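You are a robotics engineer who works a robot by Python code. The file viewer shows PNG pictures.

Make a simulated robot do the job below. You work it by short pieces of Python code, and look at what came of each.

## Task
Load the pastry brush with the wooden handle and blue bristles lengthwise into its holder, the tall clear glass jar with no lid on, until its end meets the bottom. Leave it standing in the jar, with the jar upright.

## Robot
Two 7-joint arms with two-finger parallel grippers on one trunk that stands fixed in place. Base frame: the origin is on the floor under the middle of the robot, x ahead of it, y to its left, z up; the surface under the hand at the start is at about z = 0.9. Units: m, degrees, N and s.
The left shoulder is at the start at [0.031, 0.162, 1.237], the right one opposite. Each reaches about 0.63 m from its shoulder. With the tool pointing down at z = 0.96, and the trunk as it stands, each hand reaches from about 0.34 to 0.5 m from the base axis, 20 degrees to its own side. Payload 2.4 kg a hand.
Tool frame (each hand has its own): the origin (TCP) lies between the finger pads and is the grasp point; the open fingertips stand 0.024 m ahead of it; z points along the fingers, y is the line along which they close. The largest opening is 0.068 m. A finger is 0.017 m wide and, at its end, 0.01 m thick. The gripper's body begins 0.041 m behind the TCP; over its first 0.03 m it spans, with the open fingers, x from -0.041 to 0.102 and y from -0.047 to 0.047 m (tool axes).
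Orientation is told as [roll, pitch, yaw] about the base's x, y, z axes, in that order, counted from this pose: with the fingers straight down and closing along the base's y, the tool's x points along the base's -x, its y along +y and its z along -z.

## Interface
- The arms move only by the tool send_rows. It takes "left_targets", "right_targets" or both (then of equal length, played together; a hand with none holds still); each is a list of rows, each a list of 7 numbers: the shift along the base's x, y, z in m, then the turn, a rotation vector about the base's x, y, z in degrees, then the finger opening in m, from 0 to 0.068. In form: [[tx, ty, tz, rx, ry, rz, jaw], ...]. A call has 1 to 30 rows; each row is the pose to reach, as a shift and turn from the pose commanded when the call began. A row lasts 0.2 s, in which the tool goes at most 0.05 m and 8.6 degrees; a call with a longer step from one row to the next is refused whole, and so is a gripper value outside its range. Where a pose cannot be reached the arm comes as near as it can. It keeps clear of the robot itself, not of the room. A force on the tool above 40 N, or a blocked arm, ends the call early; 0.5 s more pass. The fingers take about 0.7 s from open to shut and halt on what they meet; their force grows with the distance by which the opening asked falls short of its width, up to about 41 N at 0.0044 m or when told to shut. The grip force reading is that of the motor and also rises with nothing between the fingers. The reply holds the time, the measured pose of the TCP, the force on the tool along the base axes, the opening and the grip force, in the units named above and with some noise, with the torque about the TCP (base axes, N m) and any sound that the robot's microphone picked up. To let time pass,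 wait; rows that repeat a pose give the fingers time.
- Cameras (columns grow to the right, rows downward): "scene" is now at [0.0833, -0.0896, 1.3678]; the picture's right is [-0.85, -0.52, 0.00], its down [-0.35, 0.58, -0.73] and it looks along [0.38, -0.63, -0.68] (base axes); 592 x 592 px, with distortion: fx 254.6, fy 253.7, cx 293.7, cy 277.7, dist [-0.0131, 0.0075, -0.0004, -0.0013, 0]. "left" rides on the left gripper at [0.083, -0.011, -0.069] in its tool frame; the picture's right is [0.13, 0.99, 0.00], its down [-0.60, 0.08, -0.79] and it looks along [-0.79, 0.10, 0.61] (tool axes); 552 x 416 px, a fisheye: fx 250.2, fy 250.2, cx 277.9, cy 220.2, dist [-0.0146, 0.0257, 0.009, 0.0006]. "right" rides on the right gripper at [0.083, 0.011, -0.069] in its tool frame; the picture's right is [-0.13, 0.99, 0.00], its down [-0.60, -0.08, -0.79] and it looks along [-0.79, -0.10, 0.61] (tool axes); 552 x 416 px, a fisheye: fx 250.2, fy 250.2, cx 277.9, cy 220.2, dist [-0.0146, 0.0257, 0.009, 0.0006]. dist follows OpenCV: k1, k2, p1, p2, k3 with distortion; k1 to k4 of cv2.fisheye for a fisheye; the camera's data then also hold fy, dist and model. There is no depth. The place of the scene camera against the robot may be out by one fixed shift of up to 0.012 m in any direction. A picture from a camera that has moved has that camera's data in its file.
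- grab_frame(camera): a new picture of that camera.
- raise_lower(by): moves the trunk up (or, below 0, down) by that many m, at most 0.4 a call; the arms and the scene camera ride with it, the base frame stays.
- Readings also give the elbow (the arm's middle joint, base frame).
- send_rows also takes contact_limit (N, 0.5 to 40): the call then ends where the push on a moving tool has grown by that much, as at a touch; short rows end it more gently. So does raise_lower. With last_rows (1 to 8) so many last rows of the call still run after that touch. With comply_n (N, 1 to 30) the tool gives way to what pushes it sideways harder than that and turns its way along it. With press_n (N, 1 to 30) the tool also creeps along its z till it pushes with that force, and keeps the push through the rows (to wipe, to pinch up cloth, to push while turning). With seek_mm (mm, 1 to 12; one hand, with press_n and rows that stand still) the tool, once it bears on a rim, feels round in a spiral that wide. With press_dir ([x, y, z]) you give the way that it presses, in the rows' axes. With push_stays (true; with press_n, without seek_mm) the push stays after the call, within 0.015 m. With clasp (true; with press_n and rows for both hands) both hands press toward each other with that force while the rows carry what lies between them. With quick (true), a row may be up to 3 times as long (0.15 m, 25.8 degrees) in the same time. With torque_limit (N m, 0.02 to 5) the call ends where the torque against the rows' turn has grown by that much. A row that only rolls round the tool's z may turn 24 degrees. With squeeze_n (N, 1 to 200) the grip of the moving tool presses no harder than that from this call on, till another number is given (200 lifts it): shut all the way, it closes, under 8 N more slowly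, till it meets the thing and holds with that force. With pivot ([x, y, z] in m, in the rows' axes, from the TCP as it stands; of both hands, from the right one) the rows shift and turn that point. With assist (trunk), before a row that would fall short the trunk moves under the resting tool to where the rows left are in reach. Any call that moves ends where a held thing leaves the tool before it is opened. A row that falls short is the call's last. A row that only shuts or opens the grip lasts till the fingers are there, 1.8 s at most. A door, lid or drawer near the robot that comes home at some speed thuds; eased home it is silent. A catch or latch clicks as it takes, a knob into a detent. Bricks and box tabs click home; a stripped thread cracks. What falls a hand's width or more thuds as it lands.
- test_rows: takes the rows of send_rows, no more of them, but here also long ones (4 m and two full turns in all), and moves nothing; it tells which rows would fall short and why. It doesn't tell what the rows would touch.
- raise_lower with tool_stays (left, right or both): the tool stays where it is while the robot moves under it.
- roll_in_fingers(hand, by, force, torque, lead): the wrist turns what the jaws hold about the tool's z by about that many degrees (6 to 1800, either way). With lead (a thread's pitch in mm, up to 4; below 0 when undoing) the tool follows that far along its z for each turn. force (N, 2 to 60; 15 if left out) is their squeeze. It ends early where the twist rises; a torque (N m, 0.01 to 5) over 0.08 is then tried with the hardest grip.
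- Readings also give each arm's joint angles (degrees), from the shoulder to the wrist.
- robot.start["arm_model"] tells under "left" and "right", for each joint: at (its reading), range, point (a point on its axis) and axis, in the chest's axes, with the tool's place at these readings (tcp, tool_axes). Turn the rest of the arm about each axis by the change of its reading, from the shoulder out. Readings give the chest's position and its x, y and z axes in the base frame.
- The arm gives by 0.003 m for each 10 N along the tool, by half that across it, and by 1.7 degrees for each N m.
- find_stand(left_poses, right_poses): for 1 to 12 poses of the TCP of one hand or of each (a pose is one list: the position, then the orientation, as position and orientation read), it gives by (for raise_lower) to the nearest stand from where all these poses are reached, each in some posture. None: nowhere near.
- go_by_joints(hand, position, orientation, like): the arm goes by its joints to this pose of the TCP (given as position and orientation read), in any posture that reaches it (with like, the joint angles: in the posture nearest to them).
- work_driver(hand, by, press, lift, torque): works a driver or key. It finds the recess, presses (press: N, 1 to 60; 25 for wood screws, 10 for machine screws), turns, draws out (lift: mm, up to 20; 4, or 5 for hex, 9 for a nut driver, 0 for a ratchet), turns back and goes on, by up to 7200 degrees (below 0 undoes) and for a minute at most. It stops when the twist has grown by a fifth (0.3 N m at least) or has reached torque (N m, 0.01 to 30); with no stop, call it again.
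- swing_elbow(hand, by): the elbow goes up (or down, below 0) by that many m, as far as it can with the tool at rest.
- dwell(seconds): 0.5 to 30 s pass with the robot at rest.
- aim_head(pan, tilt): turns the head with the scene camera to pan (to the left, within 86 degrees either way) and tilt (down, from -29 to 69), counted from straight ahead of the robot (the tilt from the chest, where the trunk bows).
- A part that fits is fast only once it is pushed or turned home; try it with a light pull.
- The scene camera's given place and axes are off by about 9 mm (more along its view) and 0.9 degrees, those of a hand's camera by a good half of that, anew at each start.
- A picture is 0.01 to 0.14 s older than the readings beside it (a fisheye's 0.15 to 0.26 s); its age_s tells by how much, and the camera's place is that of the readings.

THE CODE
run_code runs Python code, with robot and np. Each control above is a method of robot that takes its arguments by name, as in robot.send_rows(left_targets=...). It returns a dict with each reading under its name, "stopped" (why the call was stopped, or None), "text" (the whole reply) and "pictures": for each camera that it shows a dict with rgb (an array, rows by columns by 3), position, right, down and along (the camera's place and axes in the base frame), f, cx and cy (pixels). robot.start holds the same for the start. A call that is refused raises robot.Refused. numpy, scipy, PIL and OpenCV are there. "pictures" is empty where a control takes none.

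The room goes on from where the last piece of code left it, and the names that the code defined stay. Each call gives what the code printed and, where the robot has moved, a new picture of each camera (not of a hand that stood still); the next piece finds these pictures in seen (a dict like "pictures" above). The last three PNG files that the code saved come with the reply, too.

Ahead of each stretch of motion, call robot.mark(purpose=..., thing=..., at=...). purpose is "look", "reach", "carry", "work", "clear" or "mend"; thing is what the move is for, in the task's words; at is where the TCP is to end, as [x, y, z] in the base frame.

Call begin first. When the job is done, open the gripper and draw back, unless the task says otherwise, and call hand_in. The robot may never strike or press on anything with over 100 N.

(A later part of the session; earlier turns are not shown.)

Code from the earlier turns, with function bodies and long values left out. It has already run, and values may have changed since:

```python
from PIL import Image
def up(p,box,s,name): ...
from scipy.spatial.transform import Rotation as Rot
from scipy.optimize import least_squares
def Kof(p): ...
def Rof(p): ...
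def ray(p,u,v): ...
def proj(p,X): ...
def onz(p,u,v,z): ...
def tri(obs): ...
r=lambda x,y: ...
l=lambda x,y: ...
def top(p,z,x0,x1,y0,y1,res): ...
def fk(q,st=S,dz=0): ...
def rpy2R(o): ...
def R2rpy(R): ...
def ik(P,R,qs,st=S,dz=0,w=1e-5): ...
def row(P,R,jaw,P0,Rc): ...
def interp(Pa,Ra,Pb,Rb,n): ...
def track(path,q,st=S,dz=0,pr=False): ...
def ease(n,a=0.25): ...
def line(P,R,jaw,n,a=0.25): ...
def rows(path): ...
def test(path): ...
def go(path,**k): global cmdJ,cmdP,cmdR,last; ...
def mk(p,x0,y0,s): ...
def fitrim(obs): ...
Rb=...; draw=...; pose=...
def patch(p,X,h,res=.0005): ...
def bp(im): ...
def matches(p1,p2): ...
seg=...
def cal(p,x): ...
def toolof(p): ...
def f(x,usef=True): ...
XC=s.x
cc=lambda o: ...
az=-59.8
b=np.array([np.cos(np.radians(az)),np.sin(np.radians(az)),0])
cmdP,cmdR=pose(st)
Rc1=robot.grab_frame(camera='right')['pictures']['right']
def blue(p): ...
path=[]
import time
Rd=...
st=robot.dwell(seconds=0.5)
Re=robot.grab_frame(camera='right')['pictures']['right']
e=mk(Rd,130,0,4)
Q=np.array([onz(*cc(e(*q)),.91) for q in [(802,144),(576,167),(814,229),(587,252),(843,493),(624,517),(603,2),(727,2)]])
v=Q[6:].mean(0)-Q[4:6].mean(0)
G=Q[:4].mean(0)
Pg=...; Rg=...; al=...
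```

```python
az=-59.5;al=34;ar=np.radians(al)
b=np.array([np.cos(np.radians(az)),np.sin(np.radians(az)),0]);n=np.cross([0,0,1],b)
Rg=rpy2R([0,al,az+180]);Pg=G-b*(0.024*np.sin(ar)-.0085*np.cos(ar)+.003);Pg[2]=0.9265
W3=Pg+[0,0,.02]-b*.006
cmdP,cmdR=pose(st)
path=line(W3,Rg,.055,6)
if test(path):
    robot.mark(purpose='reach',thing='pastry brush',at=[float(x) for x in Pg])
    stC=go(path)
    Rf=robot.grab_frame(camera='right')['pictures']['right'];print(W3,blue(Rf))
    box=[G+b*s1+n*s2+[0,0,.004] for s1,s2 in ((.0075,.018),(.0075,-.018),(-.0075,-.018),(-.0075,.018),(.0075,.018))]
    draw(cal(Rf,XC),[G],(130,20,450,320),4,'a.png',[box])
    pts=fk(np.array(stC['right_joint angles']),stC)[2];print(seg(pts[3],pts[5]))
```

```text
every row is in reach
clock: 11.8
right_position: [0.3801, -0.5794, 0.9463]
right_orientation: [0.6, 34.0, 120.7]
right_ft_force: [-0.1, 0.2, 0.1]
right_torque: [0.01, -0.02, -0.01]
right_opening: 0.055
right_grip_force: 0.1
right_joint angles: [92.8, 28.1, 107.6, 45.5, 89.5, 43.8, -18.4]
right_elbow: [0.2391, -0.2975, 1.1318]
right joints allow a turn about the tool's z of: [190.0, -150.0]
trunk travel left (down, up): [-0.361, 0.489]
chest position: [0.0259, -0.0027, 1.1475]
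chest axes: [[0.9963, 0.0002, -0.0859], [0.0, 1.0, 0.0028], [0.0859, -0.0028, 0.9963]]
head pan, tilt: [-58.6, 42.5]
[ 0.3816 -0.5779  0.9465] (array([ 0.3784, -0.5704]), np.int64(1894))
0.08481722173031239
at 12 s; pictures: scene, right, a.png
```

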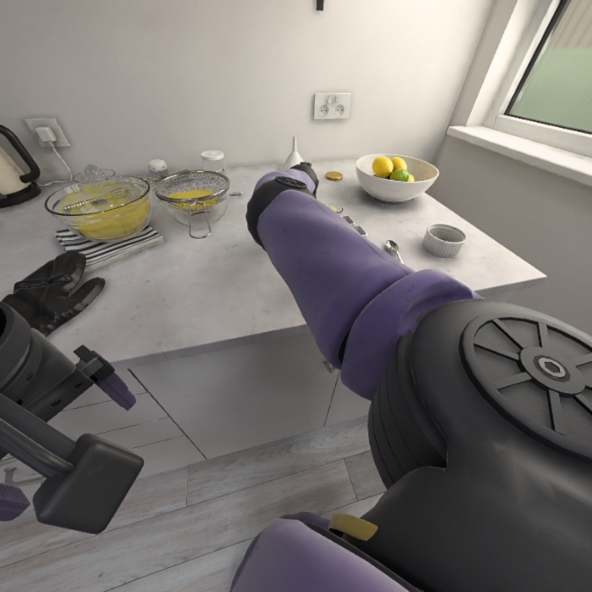

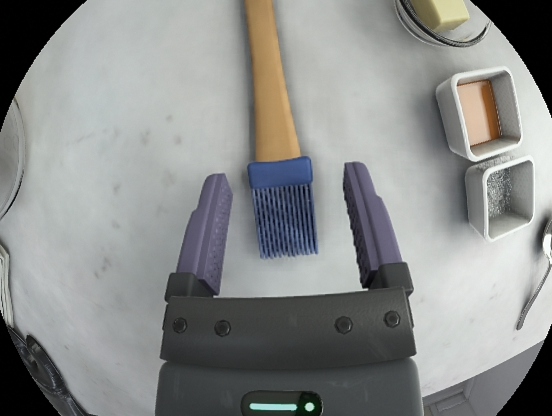

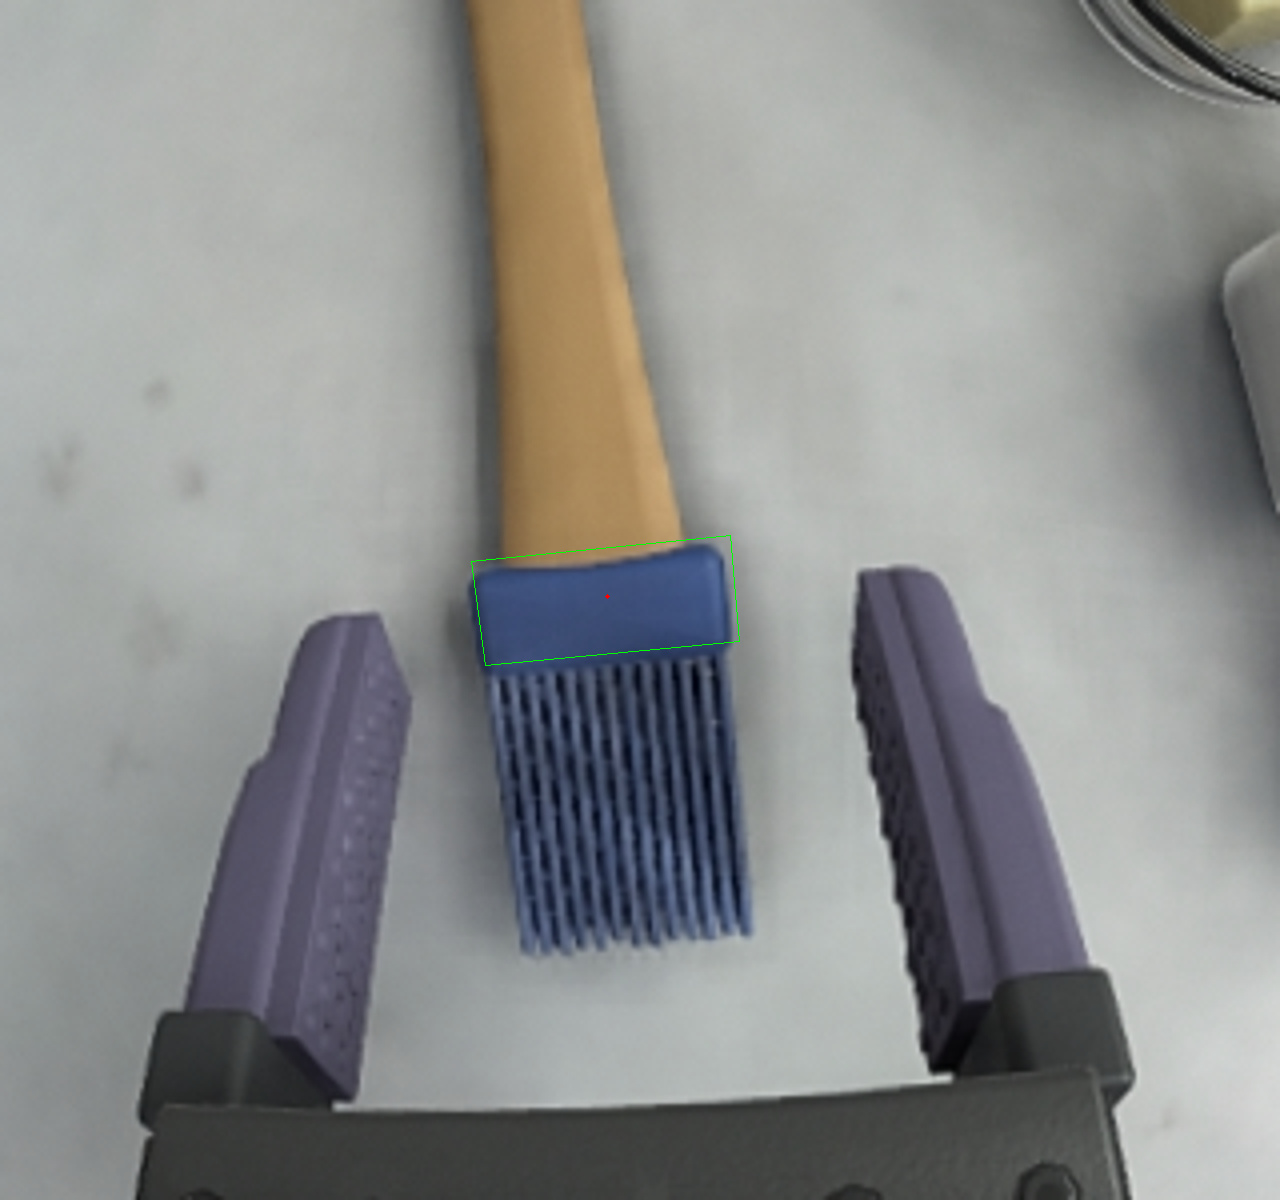

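```python
Pg=Pg+.0005*n-.001*b;Pg[2]=.9252
cmdP=pose(stC)[0]
stD=go(line(Pg,Rg,.05,5),contact_limit=4)
Rg1=robot.grab_frame(camera='right')['pictures']['right'];print(Pg,blue(Rg1))
draw(cal(Rg1,XC),[G],(160,80,420,320),4,'a.png',[box])
```

```text
clock: 14.4
right_position: [0.3849, -0.5805, 0.9248]
right_orientation: [0.3, 34.2, 120.3]
right_ft_force: [0.3, 0.7, -0.1]
right_torque: [0.0, 0.02, 0.0]
right_opening: 0.0491
right_grip_force: 0.0
right_joint angles: [87.4, 31.1, 108.4, 37.0, 89.1, 42.4, -12.2]
right_elbow: [0.2302, -0.3066, 1.1138]
right joints allow a turn about the tool's z of: [180.0, -160.0]
trunk travel left (down, up): [-0.361, 0.489]
chest position: [0.0259, -0.0025, 1.1475]
chest axes: [[0.9963, 0.0002, -0.0859], [0.0001, 1.0, 0.0026], [0.0859, -0.0026, 0.9963]]
head pan, tilt: [-58.6, 42.5]
[ 0.3846 -0.5819  0.9252] (array([ 0.3814, -0.5724]), np.int64(1362))
at 14 s; pictures: scene, right, a.png
```

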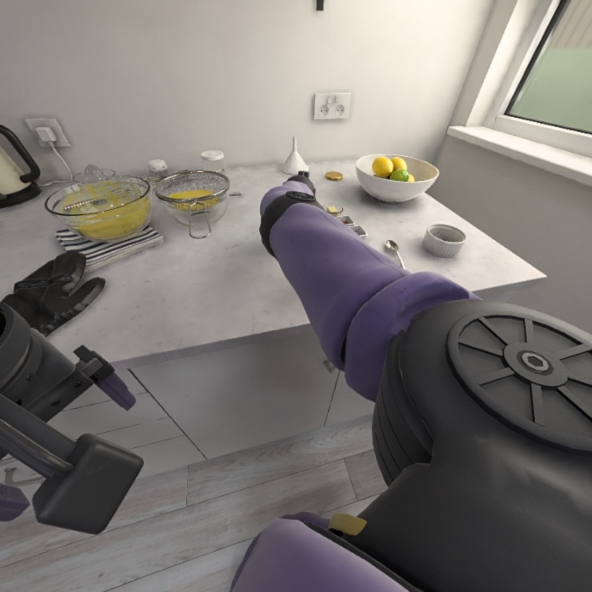

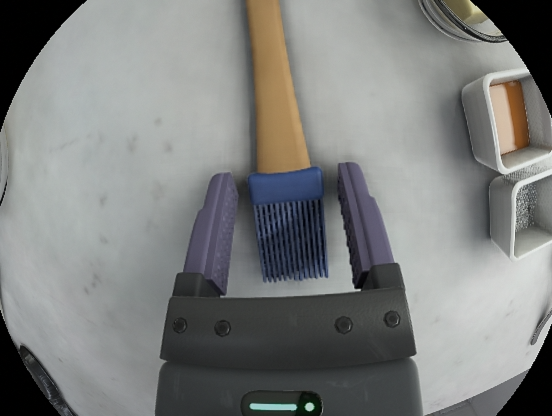

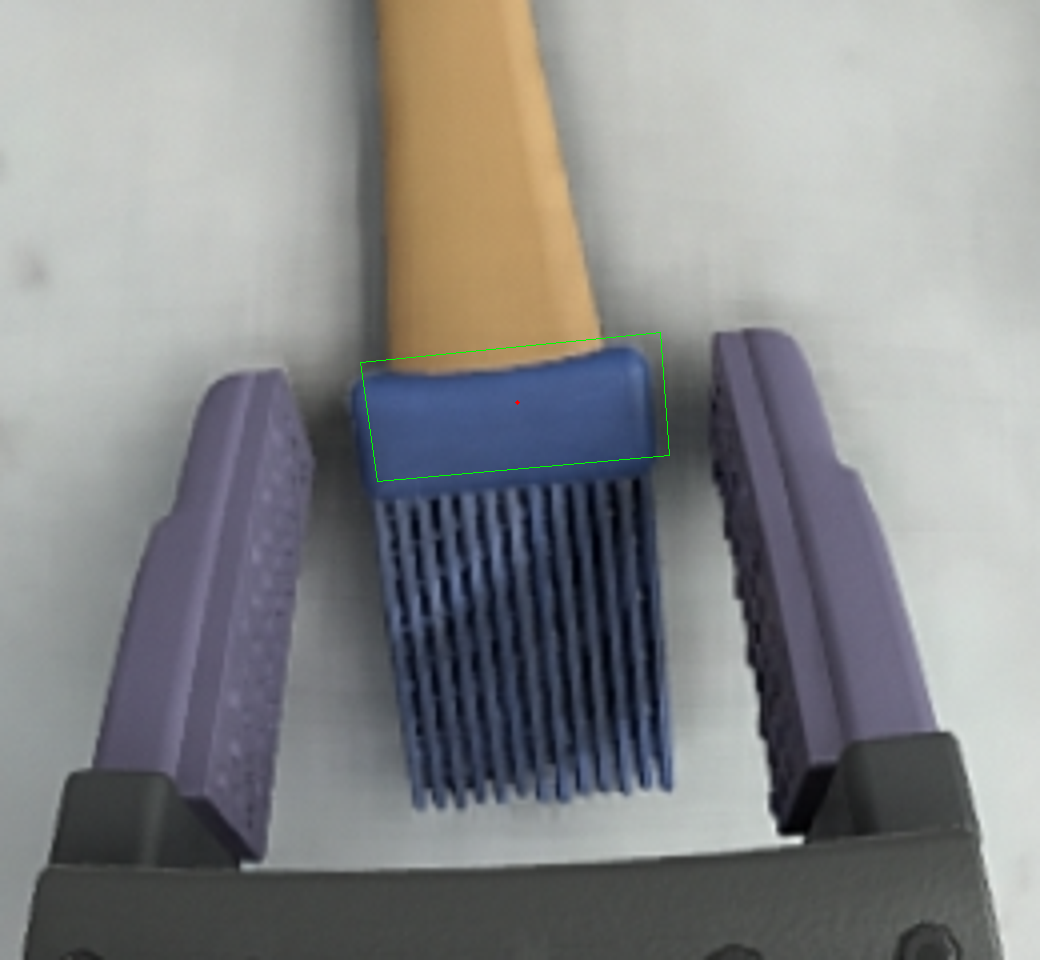

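```python
stE=go([(cmdP,cmdR,0.0)],squeeze_n=30)
Rh=robot.grab_frame(camera='right')['pictures']['right']
draw(cal(Rh,XC),[G],(160,80,420,320),4,'a.png',[box])
Pm,Rm=pose(stE)
G2=G+.001*n-.002*b
Et=Rg.T@(G2+b*.151-Pm);Et[1]=0;bt=Rg.T@b;print(Et,bt)
J=np.array([.2525,-.437,.905])
for lean in (10,15):
  for yaw in (-130,-115,-100,-85,-70):
    T=Rot.from_euler('z',yaw,degrees=True).as_matrix()@Rot.from_rotvec(n*np.radians(90-lean)).as_matrix()
    bb=T@b;h=np.r_[bb[:2],0]/np.linalg.norm(bb[:2]);Rf_=T@Rg
    Pf=J+h*.016-Rf_@Et;Pa=np.r_[J[:2],1.04]-h*.003-Rf_@Et
    pth=interp(Pg,Rg,Pg+[0,0,.1],Rg,3)+interp(Pg+[0,0,.1],Rg,Pa,Rf_,12)
    qa,e1=track(pth,np.array(stE['right_joint angles']),stE);qf,e2=track(interp(Pa,Rf_,Pf,Rf_,4),qa,stE)
    print(lean,yaw,Pa,np.round(qa),round(e1,3),np.round(qf),round(e2,3),'elb',fk(qa,stE)[2][3],fk(qf,stE)[2][3])
    test([(P,R,0) for P,R in pth+[(Pf,Rf_)]])
```

```text
clock: 15.6
right_position: [0.3851, -0.5807, 0.9251]
right_orientation: [0.3, 34.1, 120.4]
right_ft_force: [0.6, 0.2, 0.7]
right_mean force: [-0.08, 0.06, 0.27]
right_torque: [0.0, -0.01, 0.01]
right_opening: 0.0354
right_grip_force: 23.4
right_joint angles: [87.4, 31.1, 108.2, 36.9, 88.9, 42.4, -12.0]
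right_elbow: [0.2302, -0.3066, 1.1138]
right joints allow a turn about the tool's z of: [180.0, -160.0]
trunk travel left (down, up): [-0.361, 0.489]
chest position: [0.0259, -0.0027, 1.1475]
chest axes: [[0.9963, 0.0002, -0.086], [0.0, 1.0, 0.0028], [0.086, -0.0028, 0.9963]]
head pan, tilt: [-58.6, 42.5]
[0.1221 0.     0.1054] [0.829  0.     0.5592]
10 -130 [ 0.2643 -0.439   1.2011] [145.   3.  83. 104.  86.  88.  79.] 0.0 [136.  14.  98. 122. 102.  82.  50.] 0.0 elb [ 0.1908 -0.2018  1.3303] [ 0.2138 -0.2437  1.2924]
every row is in reach
10 -115 [ 0.2644 -0.4358  1.2011] [146.  10.  84.  96.  83.  98.  70.] 0.0 [136.  20.  97. 112.  93.  89.  44.] 0.0 elb [ 0.1836 -0.2285  1.3283] [ 0.2042 -0.2693  1.2869]
every row is in reach
10 -100 [ 0.2637 -0.4328  1.2011] [146.  16.  86.  86.  80. 107.  62.] 0.0 [136.  26.  98. 101.  85.  96.  38.] 0.0 elb [ 0.1778 -0.2538  1.3217] [ 0.1971 -0.2905  1.2768]
every row is in reach
10 -85 [ 0.2623 -0.43    1.2011] [146.  22.  88.  75.  76. 115.  56.] 0.0 [134.  31. 100.  88.  78. 102.  34.] 0.0 elb [ 0.1712 -0.2771  1.3128] [ 0.1912 -0.3083  1.2644]
every row is in reach
10 -70 [ 0.2601 -0.4277  1.2011] [155.  29. 101.  62.  60. 115.  54.] 0.0 [144.  39. 109.  75.  60.  99.  34.] 0.0 elb [ 0.1439 -0.3012  1.3136] [ 0.1603 -0.3308  1.2697]
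every row is in reach
15 -130 [ 0.2782 -0.4413  1.1997] [141.   4.  83.  98.  84.  89.  85.] 0.0 [131.  11.  98. 117. 101.  81.  58.] 0.0 elb [ 0.2013 -0.2031  1.3209] [ 0.2274 -0.232   1.2813]
every row is in reach
15 -115 [ 0.2784 -0.4345  1.1997] [143.   9.  85.  92.  82.  98.  75.] 0.0 [133.  16.  98. 110.  93.  87.  49.] 0.0 elb [ 0.1942 -0.2239  1.3211] [ 0.2184 -0.2548  1.2798]
every row is in reach
15 -100 [ 0.2769 -0.4279  1.1997] [143.  14.  86.  84.  79. 106.  66.] 0.0 [132.  21.  98. 101.  86.  94.  42.] 0.0 elb [ 0.1888 -0.2442  1.3174] [ 0.2124 -0.2739  1.2729]
every row is in reach
15 -85 [ 0.2737 -0.4219  1.1997] [143.  19.  87.  75.  76. 114.  57.] 0.0 [130.  26.  99.  91.  80. 101.  35.] 0.0 elb [ 0.1851 -0.2632  1.3103] [ 0.2092 -0.2895  1.262 ]
every row is in reach
15 -70 [ 0.269  -0.4169  1.1997] [149.  24.  97.  66.  63. 115.  51.] 0.0 [137.  31. 106.  81.  65.  99.  31.] 0.0 elb [ 0.1643 -0.2817  1.3149] [ 0.1864 -0.3083  1.2704]
every row is in reach
at 16 s; pictures: scene, right, a.png
```

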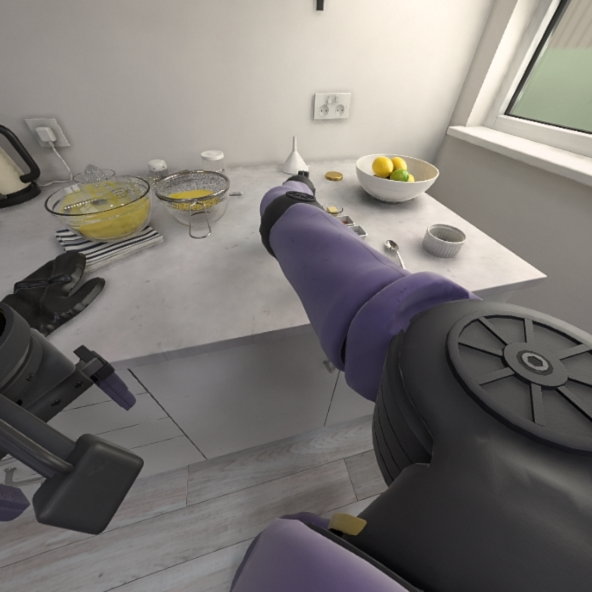

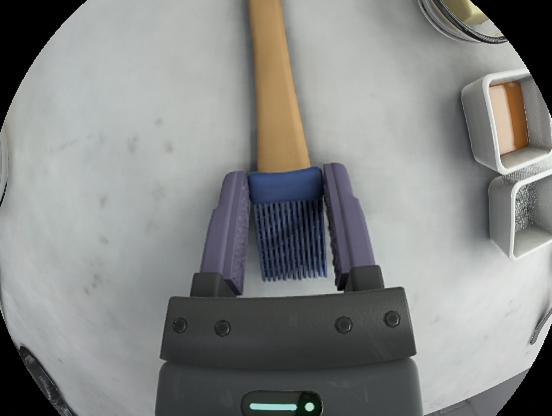

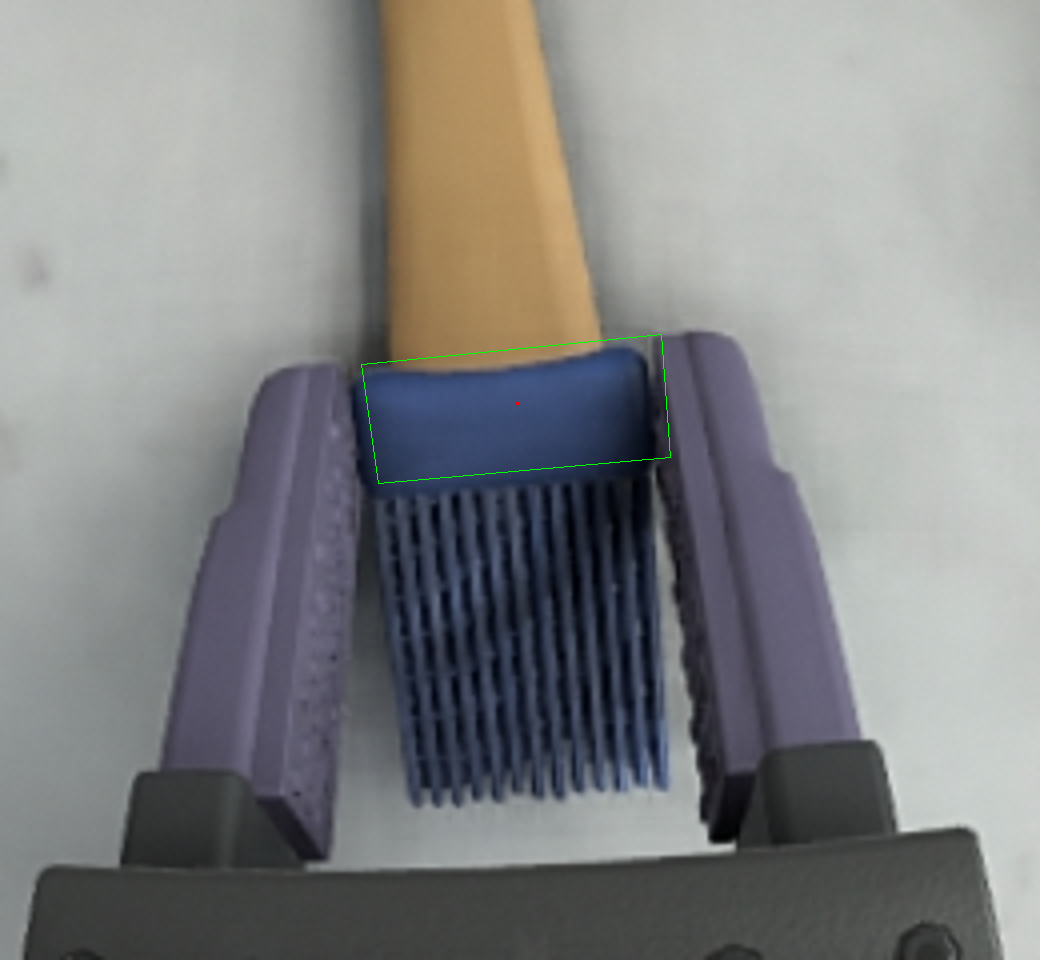

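```python
def sm(x): x=np.clip(x,0,1);return x*x*(3-2*x)
def carry(yaw,lean,N=26):
    rot=lambda u,w:Rot.from_euler('z',yaw*u,degrees=True).as_matrix()@Rot.from_rotvec(n*np.radians(90-lean)*w).as_matrix()@Rg
    Rf_=rot(1,1);bb=Rf_@bt;h=np.r_[bb[:2],0]/np.linalg.norm(bb[:2])
    Pa=np.r_[J[:2],1.045]-h*.008-Rf_@Et
    C1=cmdP+[0,0,.14];C2=Pa+(cmdP-Pa)*[.55,.55,0]+[0,0,.01]
    out=[];ss=ease(N,.2);us=np.r_[0,0,0,ease(N-3,.2)]
    for s,u in zip(ss,us):
        P=(1-s)**3*cmdP+3*s*(1-s)**2*C1+3*s*s*(1-s)*C2+s**3*Pa
        out.append((P,rot(u,u**1.3),0.))
    return out,h
for yaw in (-110,-100,-90,-85):
    pth,h=carry(yaw,15);q=np.array(stE['right_joint angles']);em=0
    for P,R,_ in pth:
        q,er=ik(P,R,q,stE);em=max(em,er)
        if yaw==-90: print(P,'end',P+R@Et,np.round(q),round(er,4))
    pts=fk(q,stE)[2];cp=seen['scene']['position']
    A=np.linspace(cp,[.2525,-.437,1.014],80);B=np.vstack([np.linspace(pts[1],pts[3],40),np.linspace(pts[3],pts[5],40)])
    print(yaw,np.round(q),em,np.linalg.norm(A[:,None]-B[None],axis=2).min(),max(np.degrees(Rot.from_matrix(pth[i+1][1]@pth[i][1].T).magnitude()) for i in range(len(pth)-1)));test(pth)
```

```text
-110 [147.  10.  89.  88.  77.  96.  74.] 0.026968739607691576 0.038527915547632484 7.79438100887595
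right hand would fall short: row 10, 11, 12, 13, 14, 15, 16, 17, 18, 19 (row 10: the arm is stretched; short by 0.015 m and 5.0 degrees; another posture of the arm reaches the last pose; with assist the robot looks for a place from which the rows are in reach)
-100 [151.  13.  93.  83.  71.  98.  69.] 0.025264797683266914 0.047193421015795184 7.3860394033549115
right hand would fall short: row 10, 11, 12, 13, 14, 15, 16, 17, 18, 19 (row 10: the arm is stretched; short by 0.01 m and 3.0 degrees; another posture of the arm reaches the last pose; with assist the robot looks for a place from which the rows are in reach)
[ 0.3846 -0.5819  0.9271] end [ 0.4658 -0.72    0.908 ] [ 86.  34. 107.  30.  87.  44.  -7.] 0.0
[ 0.3845 -0.5819  0.933 ] end [ 0.4658 -0.7199  0.9139] [ 87.  34. 107.  31.  87.  44.  -8.] 0.0
[ 0.3843 -0.5816  0.9427] end [ 0.4656 -0.7196  0.9236] [ 89.  33. 106.  34.  87.  45. -10.] 0.0
[ 0.3838 -0.5808  0.9564] end [ 0.4638 -0.7195  0.937 ] [ 92.  31. 105.  37.  87.  46. -11.] 0.0
[ 0.3827 -0.5791  0.9739] end [ 0.4587 -0.7199  0.9531] [ 95.  30. 103.  39.  85.  49.  -9.] 0.0
[ 0.3809 -0.5764  0.9939] end [ 0.4501 -0.7202  0.9702] [ 97.  29. 100.  40.  83.  52.  -5.] 0.0
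[ 0.3785 -0.5728  1.0137] end [ 0.438  -0.7199  0.9849] [100.  29.  96.  38.  80.  57.   1.] 0.0
[ 0.3756 -0.5683  1.0332] end [ 0.4223 -0.7184  0.9969] [102.  31.  93.  32.  76.  64.  10.] 0.0
[ 0.3722 -0.563   1.0522] end [ 0.4054 -0.7144  1.0074] [105.  38.  89.  16.  73.  73.  24.] 0.0
[ 0.3682 -0.557   1.0706] end [ 0.3881 -0.7078  1.0167] [108.  39.  88.  13.  71.  79.  29.] 0.0051
[ 0.3638 -0.5503  1.0883] end [ 0.3706 -0.6984  1.0249] [112.  39.  87.  13.  70.  84.  33.] 0.0102
[ 0.3589 -0.5428  1.1052] end [ 0.3532 -0.6865  1.0321] [115.  39.  87.  13.  68.  89.  38.] 0.015
[ 0.3536 -0.5347  1.1212] end [ 0.3364 -0.672   1.0382] [118.  39.  88.  13.  66.  94.  42.] 0.019
[ 0.3479 -0.526   1.1361] end [ 0.3204 -0.6551  1.0433] [122.  39.  90.  13.  65.  98.  46.] 0.022
[ 0.3418 -0.5168  1.1499] end [ 0.3055 -0.636   1.0474] [125.  39.  91.  13.  64. 103.  51.] 0.0235
[ 0.3354 -0.507   1.1624] end [ 0.2921 -0.6149  1.0506] [128.  39.  93.  13.  63. 107.  56.] 0.0232
[ 0.3286 -0.4966  1.1735] end [ 0.2805 -0.5922  1.0528] [131.  40.  96.  13.  61. 110.  62.] 0.0209
[ 0.3216 -0.4859  1.1832] end [ 0.2708 -0.5683  1.0541] [134.  41. 101.  13.  58. 113.  68.] 0.0162
[ 0.3142 -0.4747  1.1912] end [ 0.2632 -0.5435  1.0545] [138.  42. 107.  13.  54. 115.  74.] 0.009
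[ 0.3066 -0.4631  1.1975] end [ 0.2579 -0.5183  1.054 ] [142.  39. 107.  21.  55. 114.  76.] 0.0
[ 0.2988 -0.4512  1.202 ] end [ 0.2548 -0.4933  1.0526] [148.  30. 104.  44.  55. 108.  70.] 0.0
[ 0.2919 -0.4406  1.2043] end [ 0.2546 -0.4707  1.0503] [151.  25. 103.  57.  57. 104.  69.] 0.0
[ 0.2864 -0.4322  1.2051] end [ 0.256  -0.4537  1.0481] [154.  21. 102.  66.  59. 102.  68.] 0.0
[ 0.2824 -0.4261  1.2051] end [ 0.2577 -0.442   1.0464] [156.  19. 101.  73.  61. 100.  67.] 0.0
[ 0.28   -0.4225  1.2048] end [ 0.2589 -0.4352  1.0454] [157.  18. 101.  76.  62.  99.  67.] 0.0
[ 0.2792 -0.4213  1.2047] end [ 0.2594 -0.4329  1.045 ] [157.  17. 100.  78.  62.  98.  66.] 0.0
-90 [157.  17. 100.  78.  62.  98.  66.] 0.023476570802599007 0.0578809504990892 6.996080492143681
right hand would fall short: row 10, 11, 12, 13, 14, 15, 16, 17, 18, 19, 20 (row 10: the arm is stretched; short by 0.004 m and 1.0 degrees; another posture of the arm reaches the last pose; with assist the robot looks for a place from which the rows are in reach)
-85 [170.  23. 115.  75.  44.  90.  72.] 0.02261339580835576 0.07632600823926931 6.8089874357942195
right hand would fall short: row 11, 12, 13, 14, 15, 16, 17, 18, 19, 20 (row 11: the arm is stretched; short by 0.019 m and 6.0 degrees; another posture of the arm reaches the last pose; with assist the robot looks for a place from which the rows are in reach)
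at 16 s; pictures: scene
```

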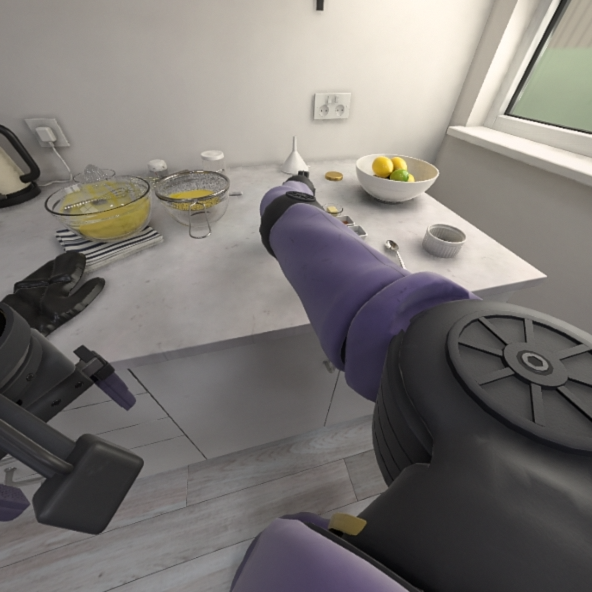

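```python
def carry(yaw,lean,N=24):
    rot=lambda u,w:Rot.from_euler('z',yaw*u,degrees=True).as_matrix()@Rot.from_rotvec(n*np.radians(90-lean)*w).as_matrix()@Rg
    Rf_=rot(1,1);bb=Rf_@bt;h=np.r_[bb[:2],0]/np.linalg.norm(bb[:2])
    Pa=np.r_[J[:2],1.042]-h*.008-Rf_@Et
    C1=cmdP+[0,0,.12]+(Pa-cmdP)*[.2,.2,0];C2=Pa+(cmdP-Pa)*[.25,.25,0]+[0,0,-.01]
    out=[];ss=ease(N,.2);us=np.r_[0,0,0,ease(N-3,.2)]
    for s,u in zip(ss,us):
        P=(1-s)**3*cmdP+3*s*(1-s)**2*C1+3*s*s*(1-s)*C2+s**3*Pa
        out.append((P,rot(u,u**1.3),0.))
    return out,h
for yaw in (-100,-92,-88):
    pth,h=carry(yaw,15);q=np.array(stE['right_joint angles']);em=0
    for P,R,_ in pth:
        q,er=ik(P,R,q,stE);em=max(em,er);pts=fk(q,stE)[2]
        if yaw==-92: print(P,'end',P+R@Et,np.round(q),round(er,4),round(seg(P,pts[5]),3),round(seg(pts[3],pts[5]),3))
    cp=seen['scene']['position']
    A=np.linspace(cp,[.2525,-.437,1.014],80);B=np.vstack([np.linspace(pts[1],pts[3],40),np.linspace(pts[3],pts[5],40)])
    print(yaw,np.round(q),em,np.linalg.norm(A[:,None]-B[None],axis=2).min(),max(np.degrees(Rot.from_matrix(pth[i+1][1]@pth[i][1].T).magnitude()) for i in range(len(pth)-1)));test(pth+[(J+h*.016-pth[-1][1]@Et,pth[-1][1],0)])
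```

```text
-100 [141.  13.  84.  84.  82. 108.  66.] 2.377438344706273e-06 0.034587104296765765 8.09170925002522
every row is in reach
[ 0.3842 -0.5814  0.9272] end [ 0.4655 -0.7194  0.9081] [ 86.  34. 107.  31.  88.  44.  -8.] 0.0 0.089 0.065
[ 0.3831 -0.5798  0.933 ] end [ 0.4644 -0.7178  0.9139] [ 88.  32. 107.  35.  88.  44. -11.] 0.0 0.09 0.071
[ 0.3812 -0.5769  0.9429] end [ 0.4625 -0.7149  0.9238] [ 91.  30. 107.  41.  89.  44. -15.] 0.0 0.093 0.08
[ 0.3783 -0.5724  0.9569] end [ 0.458  -0.7113  0.9375] [ 94.  27. 107.  47.  89.  45. -17.] 0.0 0.097 0.093
[ 0.3742 -0.5662  0.975 ] end [ 0.449  -0.7075  0.9539] [ 98.  24. 105.  52.  88.  47. -17.] 0.0 0.102 0.11
[ 0.3693 -0.5588  0.9944] end [ 0.4358 -0.7036  0.9695] [100.  21. 102.  56.  85.  50. -13.] 0.0 0.108 0.129
[ 0.3641 -0.5508  1.0138] end [ 0.4184 -0.6994  0.9824] [103.  20.  98.  57.  81.  56.  -7.] 0.0 0.113 0.149
[ 0.3585 -0.5423  1.0329] end [ 0.398  -0.6935  0.9927] [105.  19.  95.  56.  77.  62.   1.] 0.0 0.115 0.169
[ 0.3527 -0.5334  1.0517] end [ 0.3771 -0.6848  1.0018] [107.  20.  92.  53.  74.  69.   9.] 0.0 0.113 0.188
[ 0.3466 -0.5242  1.07  ] end [ 0.3562 -0.6735  1.0098] [110.  21.  90.  50.  71.  77.  16.] 0.0 0.11 0.204
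[ 0.3404 -0.5147  1.0877] end [ 0.3359 -0.6596  1.0169] [113.  22.  88.  46.  69.  84.  22.] 0.0 0.111 0.217
[ 0.3341 -0.5051  1.1047] end [ 0.3165 -0.6431  1.0231] [116.  24.  87.  42.  68.  91.  29.] 0.0 0.116 0.228
[ 0.3278 -0.4954  1.1207] end [ 0.2985 -0.6244  1.0284] [119.  26.  87.  38.  67.  97.  35.] 0.0 0.122 0.238
[ 0.3214 -0.4857  1.1357] end [ 0.2825 -0.6037  1.0328] [122.  28.  86.  36.  67. 103.  41.] 0.0 0.131 0.246
[ 0.3151 -0.4762  1.1496] end [ 0.2689 -0.5815  1.0365] [125.  28.  86.  36.  68. 107.  46.] 0.0 0.14 0.255
[ 0.309  -0.4668  1.1621] end [ 0.258  -0.5582  1.0394] [128.  28.  86.  38.  68. 111.  51.] 0.0 0.15 0.265
[ 0.3031 -0.4577  1.1732] end [ 0.25   -0.5344  1.0416] [131.  27.  86.  43.  69. 113.  54.] 0.0 0.159 0.275
[ 0.2974 -0.449   1.1827] end [ 0.2454 -0.5107  1.043 ] [134.  25.  86.  49.  71. 114.  56.] 0.0 0.167 0.286
[ 0.292  -0.4408  1.1905] end [ 0.244  -0.4877  1.0438] [136.  23.  86.  56.  72. 114.  58.] 0.0 0.175 0.296
[ 0.2872 -0.4336  1.1961] end [ 0.2463 -0.4667  1.0436] [138.  20.  86.  64.  74. 114.  60.] 0.0 0.18 0.303
[ 0.2838 -0.4284  1.1992] end [ 0.2508 -0.451   1.043 ] [140.  18.  86.  70.  76. 113.  61.] 0.0 0.183 0.307
[ 0.2815 -0.4249  1.2008] end [ 0.2553 -0.4407  1.0424] [141.  17.  86.  75.  78. 112.  61.] 0.0 0.185 0.309
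[ 0.2802 -0.4229  1.2015] end [ 0.2584 -0.435   1.0421] [142.  16.  86.  78.  79. 112.  62.] 0.0 0.185 0.309
[ 0.2797 -0.4222  1.2017] end [ 0.2595 -0.4332  1.042 ] [142.  16.  86.  79.  79. 112.  62.] 0.0 0.186 0.308
-92 [142.  16.  86.  79.  79. 112.  62.] 2.3653905972912454e-06 0.038187004979411424 7.751738616200836
every row is in reach
-88 [144.  17.  88.  77.  76. 112.  60.] 2.3591608419287707e-06 0.04169140022944658 7.587135169688027
every row is in reach
at 16 s; pictures: scene
```

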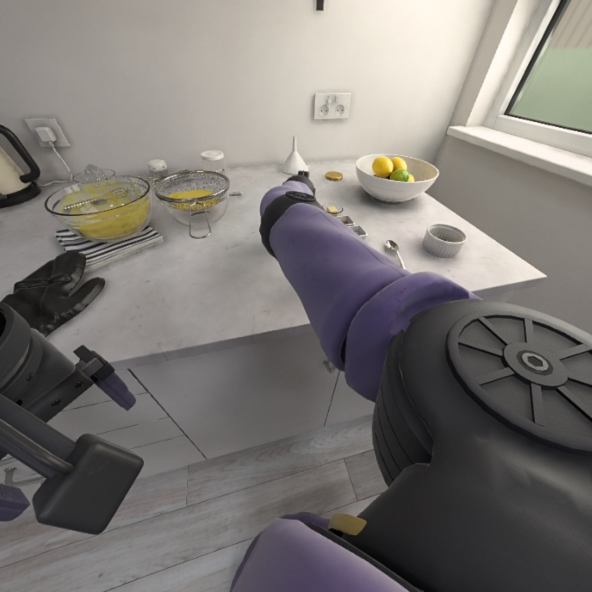

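```python
pth,h=carry(-90,15);Rf_=pth[-1][1];Pf=J+h*.016-Rf_@Et
if test(pth):
    robot.mark(purpose='carry',thing='pastry brush',at=[float(x) for x in Pf])
    stF=go(pth)
    Ri=robot.grab_frame(camera='right')['pictures']['right'];Ci=robot.grab_frame(camera='scene')['pictures']['scene'];Li=robot.grab_frame(camera='left')['pictures']['left']
    circ=lambda z,rr=.0306:[[J[0]+rr*np.cos(t),J[1]+rr*np.sin(t),z] for t in np.linspace(0,6.283,40)]
    P,R=pose(stF);print(P+R@Et)
    draw(Ci,[P+R@Et,P+R@(Et-bt*.151)],(180,60,400,360),4,'a.png',[circ(1.014),circ(.9)])
    up(Li,(0,60,140,400),3,'c.png')
```

```text
every row is in reach
clock: 21.5
right_position: [0.2785, -0.4212, 1.2021]
right_orientation: [0.4, -40.8, 30.1]
right_ft_force: [0.4, -0.2, -0.3]
right_torque: [0.0, 0.02, 0.04]
right_opening: 0.0354
right_grip_force: 24.4
right_joint angles: [153.9, 15.7, 96.6, 79.7, 65.3, 101.4, 63.8]
right_elbow: [0.1567, -0.2546, 1.3369]
right joints allow a turn about the tool's z of: [110.0, -240.0]
trunk travel left (down, up): [-0.361, 0.489]
chest position: [0.0243, -0.0032, 1.1481]
chest axes: [[0.9964, 0.0002, -0.0849], [0.0, 1.0, 0.0025], [0.0849, -0.0025, 0.9964]]
head pan, tilt: [-58.6, 42.5]
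[ 0.2577 -0.4324  1.0425]
at 21 s; pictures: scene, right, a.png, c.png
```

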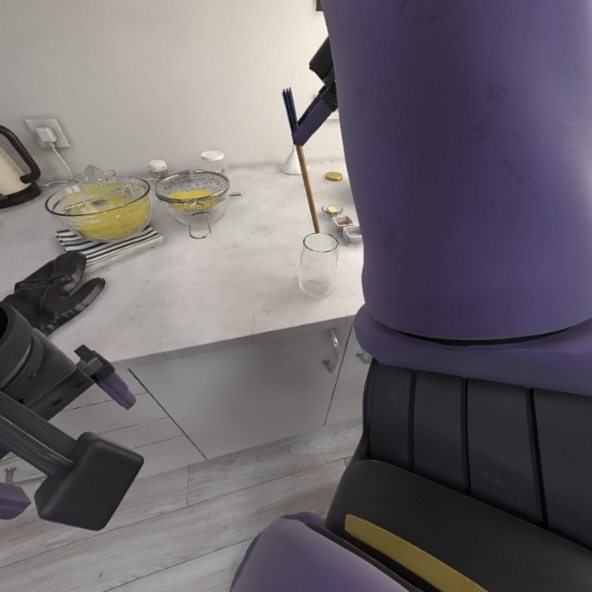

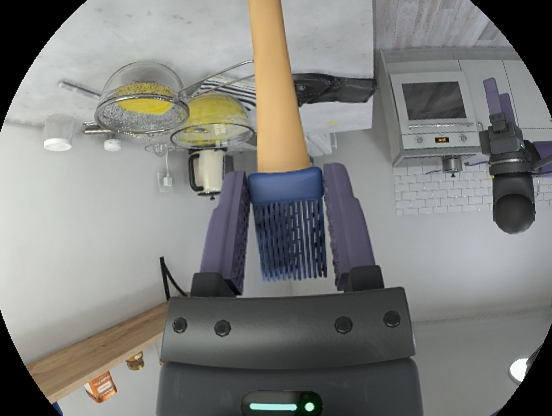

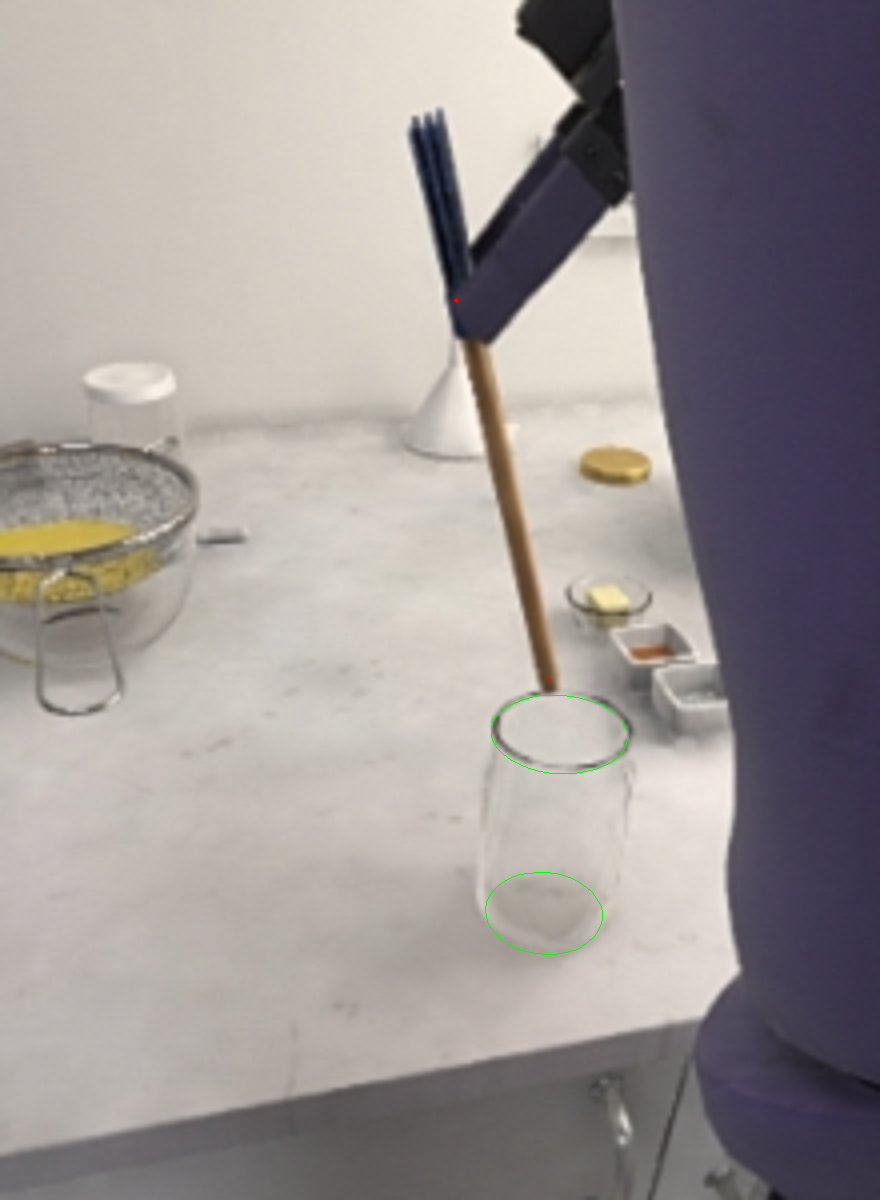

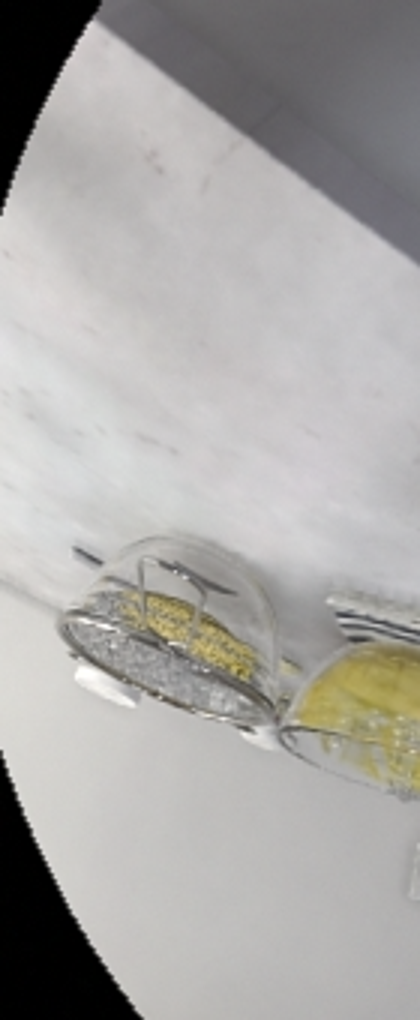

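```python
# lateral place of the handle in the tool frame
ci=cal(Ri,XC);Pt,Rt=toolof(Ri);im=Ri['rgb'].astype(int);nt=np.cross(bt,[0,1,0]);lat=[]
for vv in (3,20,40,130,160):
    m=np.nonzero((im[vv,240:320,0]-im[vv,240:320,2]>40)&(im[vv,240:320,0]-im[vv,240:320,1]>15))[0]+240
    o=Rt.T@(ci['position']-Pt);dd=Rt.T@ray(ci,m.mean(),vv);X=o+dd*((Et-o)@nt)/(dd@nt);lat.append([(X-Et)@bt,X[1]])
lat=np.array(lat);yl=np.polyfit(lat[:,0],lat[:,1],1)[1];print(lat,yl)
assert abs(yl)<.006
Et[1]=yl
rotl=lambda lean:Rot.from_euler('z',-90,degrees=True).as_matrix()@Rot.from_rotvec(n*np.radians(90-lean)).as_matrix()@Rg
R5=rotl(18);P5=np.r_[J[:2],.93]+h*.011-R5@Et
path=line(P5,R5,0,12)
if test(path):
    stG=go(path)
    Rj=robot.grab_frame(camera='right')['pictures']['right'];Cj=robot.grab_frame(camera='scene')['pictures']['scene']
    P,R=pose(stG);print(P+R@Et)
    draw(Cj,[P+R@Et,P+R@(Et-bt*.151)],(250,140,380,320),6,'a.png',[circ(1.014),circ(.9)])
    draw(cal(Rj,XC),[],(130,0,450,300),3,'b.png',[circ(1.014)])
```

```text
[[-0.0546 -0.0004]
 [-0.0649 -0.0002]
 [-0.0764 -0.0001]
 [-0.1227  0.0002]
 [-0.1373  0.0002]] -0.0007268726794861266
every row is in reach
clock: 24.1
right_position: [0.2716, -0.4245, 1.0871]
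right_orientation: [0.5, -37.8, 30.3]
right_ft_force: [-0.3, 0.0, -0.6]
right_torque: [0.0, -0.01, -0.05]
right_opening: 0.0354
right_grip_force: 24.3
right_joint angles: [145.1, 20.5, 104.0, 95.5, 68.9, 86.5, 45.1]
right_elbow: [0.1815, -0.2714, 1.307]
right joints allow a turn about the tool's z of: [130.0, -230.0]
trunk travel left (down, up): [-0.361, 0.489]
chest position: [0.0244, -0.0032, 1.1476]
chest axes: [[0.9964, 0.0002, -0.0852], [0.0, 1.0, 0.0025], [0.0852, -0.0025, 0.9964]]
head pan, tilt: [-58.6, 42.5]
[ 0.244  -0.4404  0.929 ]
at 24 s; pictures: scene, right, a.png, b.png
```

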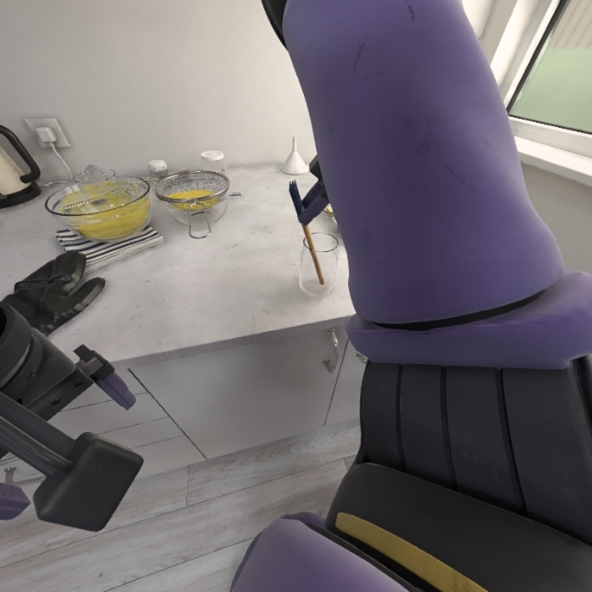

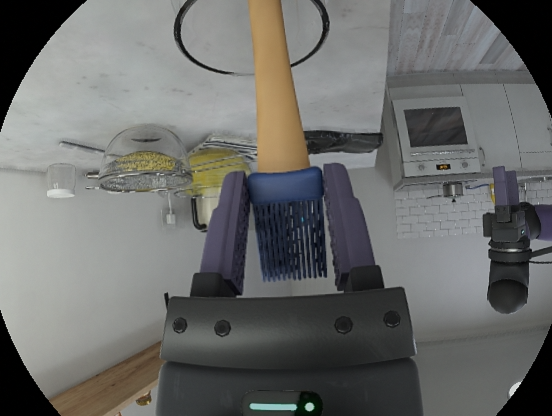

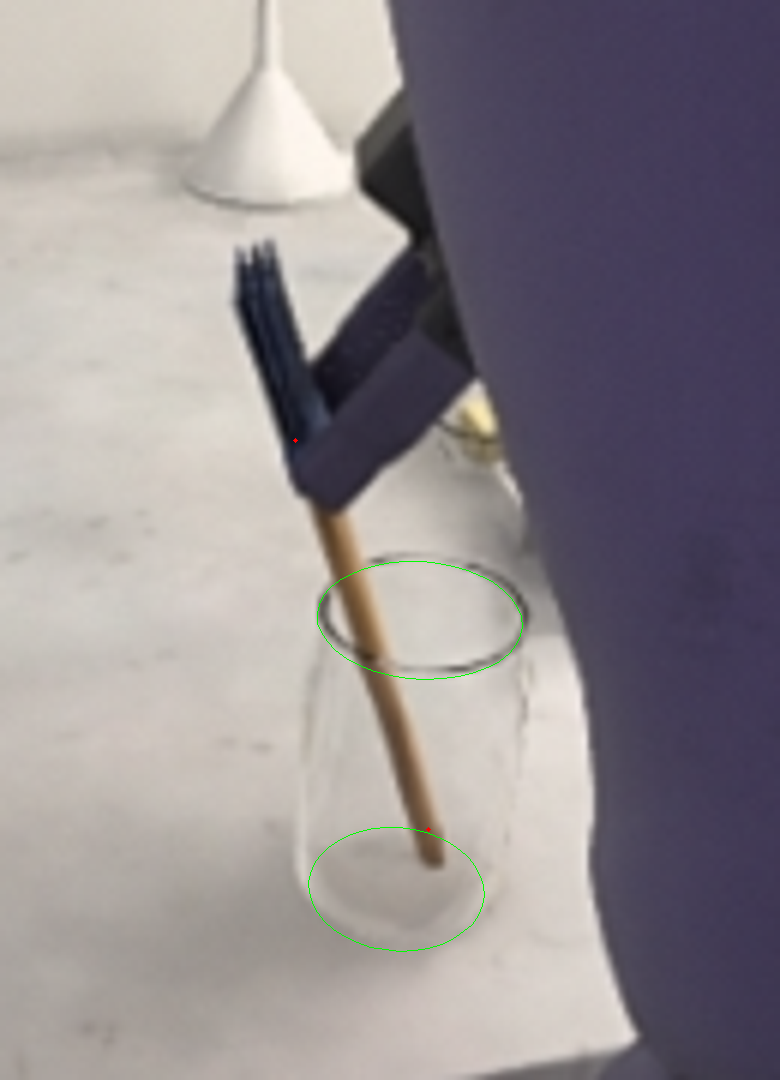

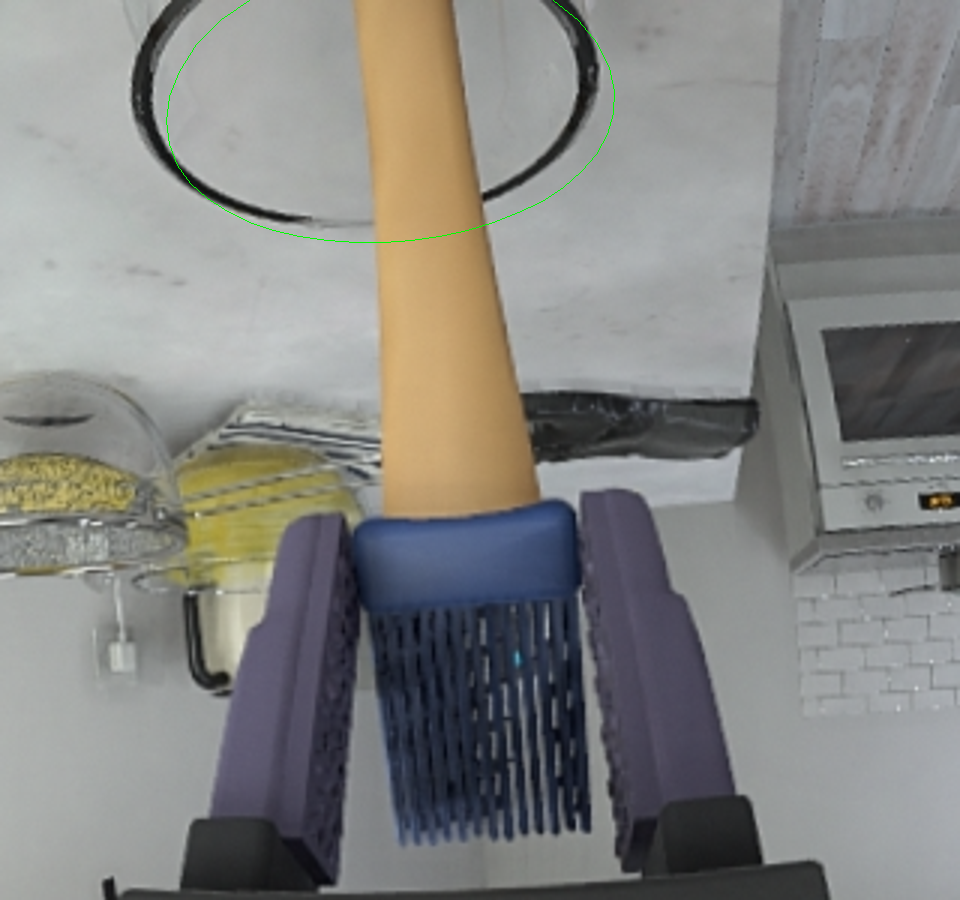

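```python
g=mk(cal(Rj,XC),130,0,3)
rim2=[g(*q) for q in [(143,95),(155,35),(180,3),(160,150),(215,198),(295,219),(490,195),(545,155),(580,100),(587,60),(565,5)]]
print(fitrim(rim2)[0])
sJ=least_squares(lambda x:[np.hypot(*(onz(p,u,v,x[2])[:2]-x[:2]))-.0307 for p,u,v in rim2],[.2525,-.437,1.014]).x;print(sJ)
J2=np.r_[sJ[:2],.905];assert np.linalg.norm(J2-J)<.008
R6=rotl(20);P6=np.r_[J2[:2],.906]+h*.018-R6@Et
print(P6-cmdP)
path=line(P6,R6,0,12,.05)
if test(path):
    stH=go(path,contact_limit=2.0)
    Rk=robot.grab_frame(camera='right')['pictures']['right'];Ck=robot.grab_frame(camera='scene')['pictures']['scene']
    P,R=pose(stH);print(stH['stopped'],P+R@Et)
    draw(Ck,[P+R@Et,P+R@(Et-bt*.151)],(250,140,380,320),6,'a.png',[circ(1.014),circ(.9)])
    draw(cal(Rk,XC),[],(130,0,450,300),3,'b.png',[circ(1.014)])
```

```text
[ 0.1746 -0.4722  1.0865  0.    ]
[ 0.2528 -0.4406  1.0098]
[-0.001  -0.0044 -0.0252]
every row is in reach
clock: 26.8
right_position: [0.2705, -0.4274, 1.0687]
right_orientation: [0.1, -36.7, 30.5]
right_ft_force: [0.1, -0.2, 1.1]
right_torque: [-0.02, -0.13, 0.0]
right_opening: 0.0354
right_grip_force: 24.4
right_joint angles: [142.9, 22.0, 105.3, 95.7, 69.9, 84.3, 43.1]
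right_elbow: [0.1855, -0.2747, 1.2996]
right joints allow a turn about the tool's z of: [130.0, -230.0]
trunk travel left (down, up): [-0.361, 0.489]
chest position: [0.0244, -0.003, 1.1476]
chest axes: [[0.9964, 0.0002, -0.0852], [-0.0001, 1.0, 0.0022], [0.0852, -0.0022, 0.9964]]
head pan, tilt: [-58.6, 42.5]
stopped in row 11 (right hand): the force on the tool changed by as much as was asked; the commanded pose now lies on the row's line, as far along as the tool got
stopped in row 11 (right hand): the force on the tool changed by as much as was asked; the commanded pose now lies on the row's line, as far along as the tool got [ 0.2407 -0.4456  0.9112]
at 27 s; pictures: scene, right, a.png, b.png
```

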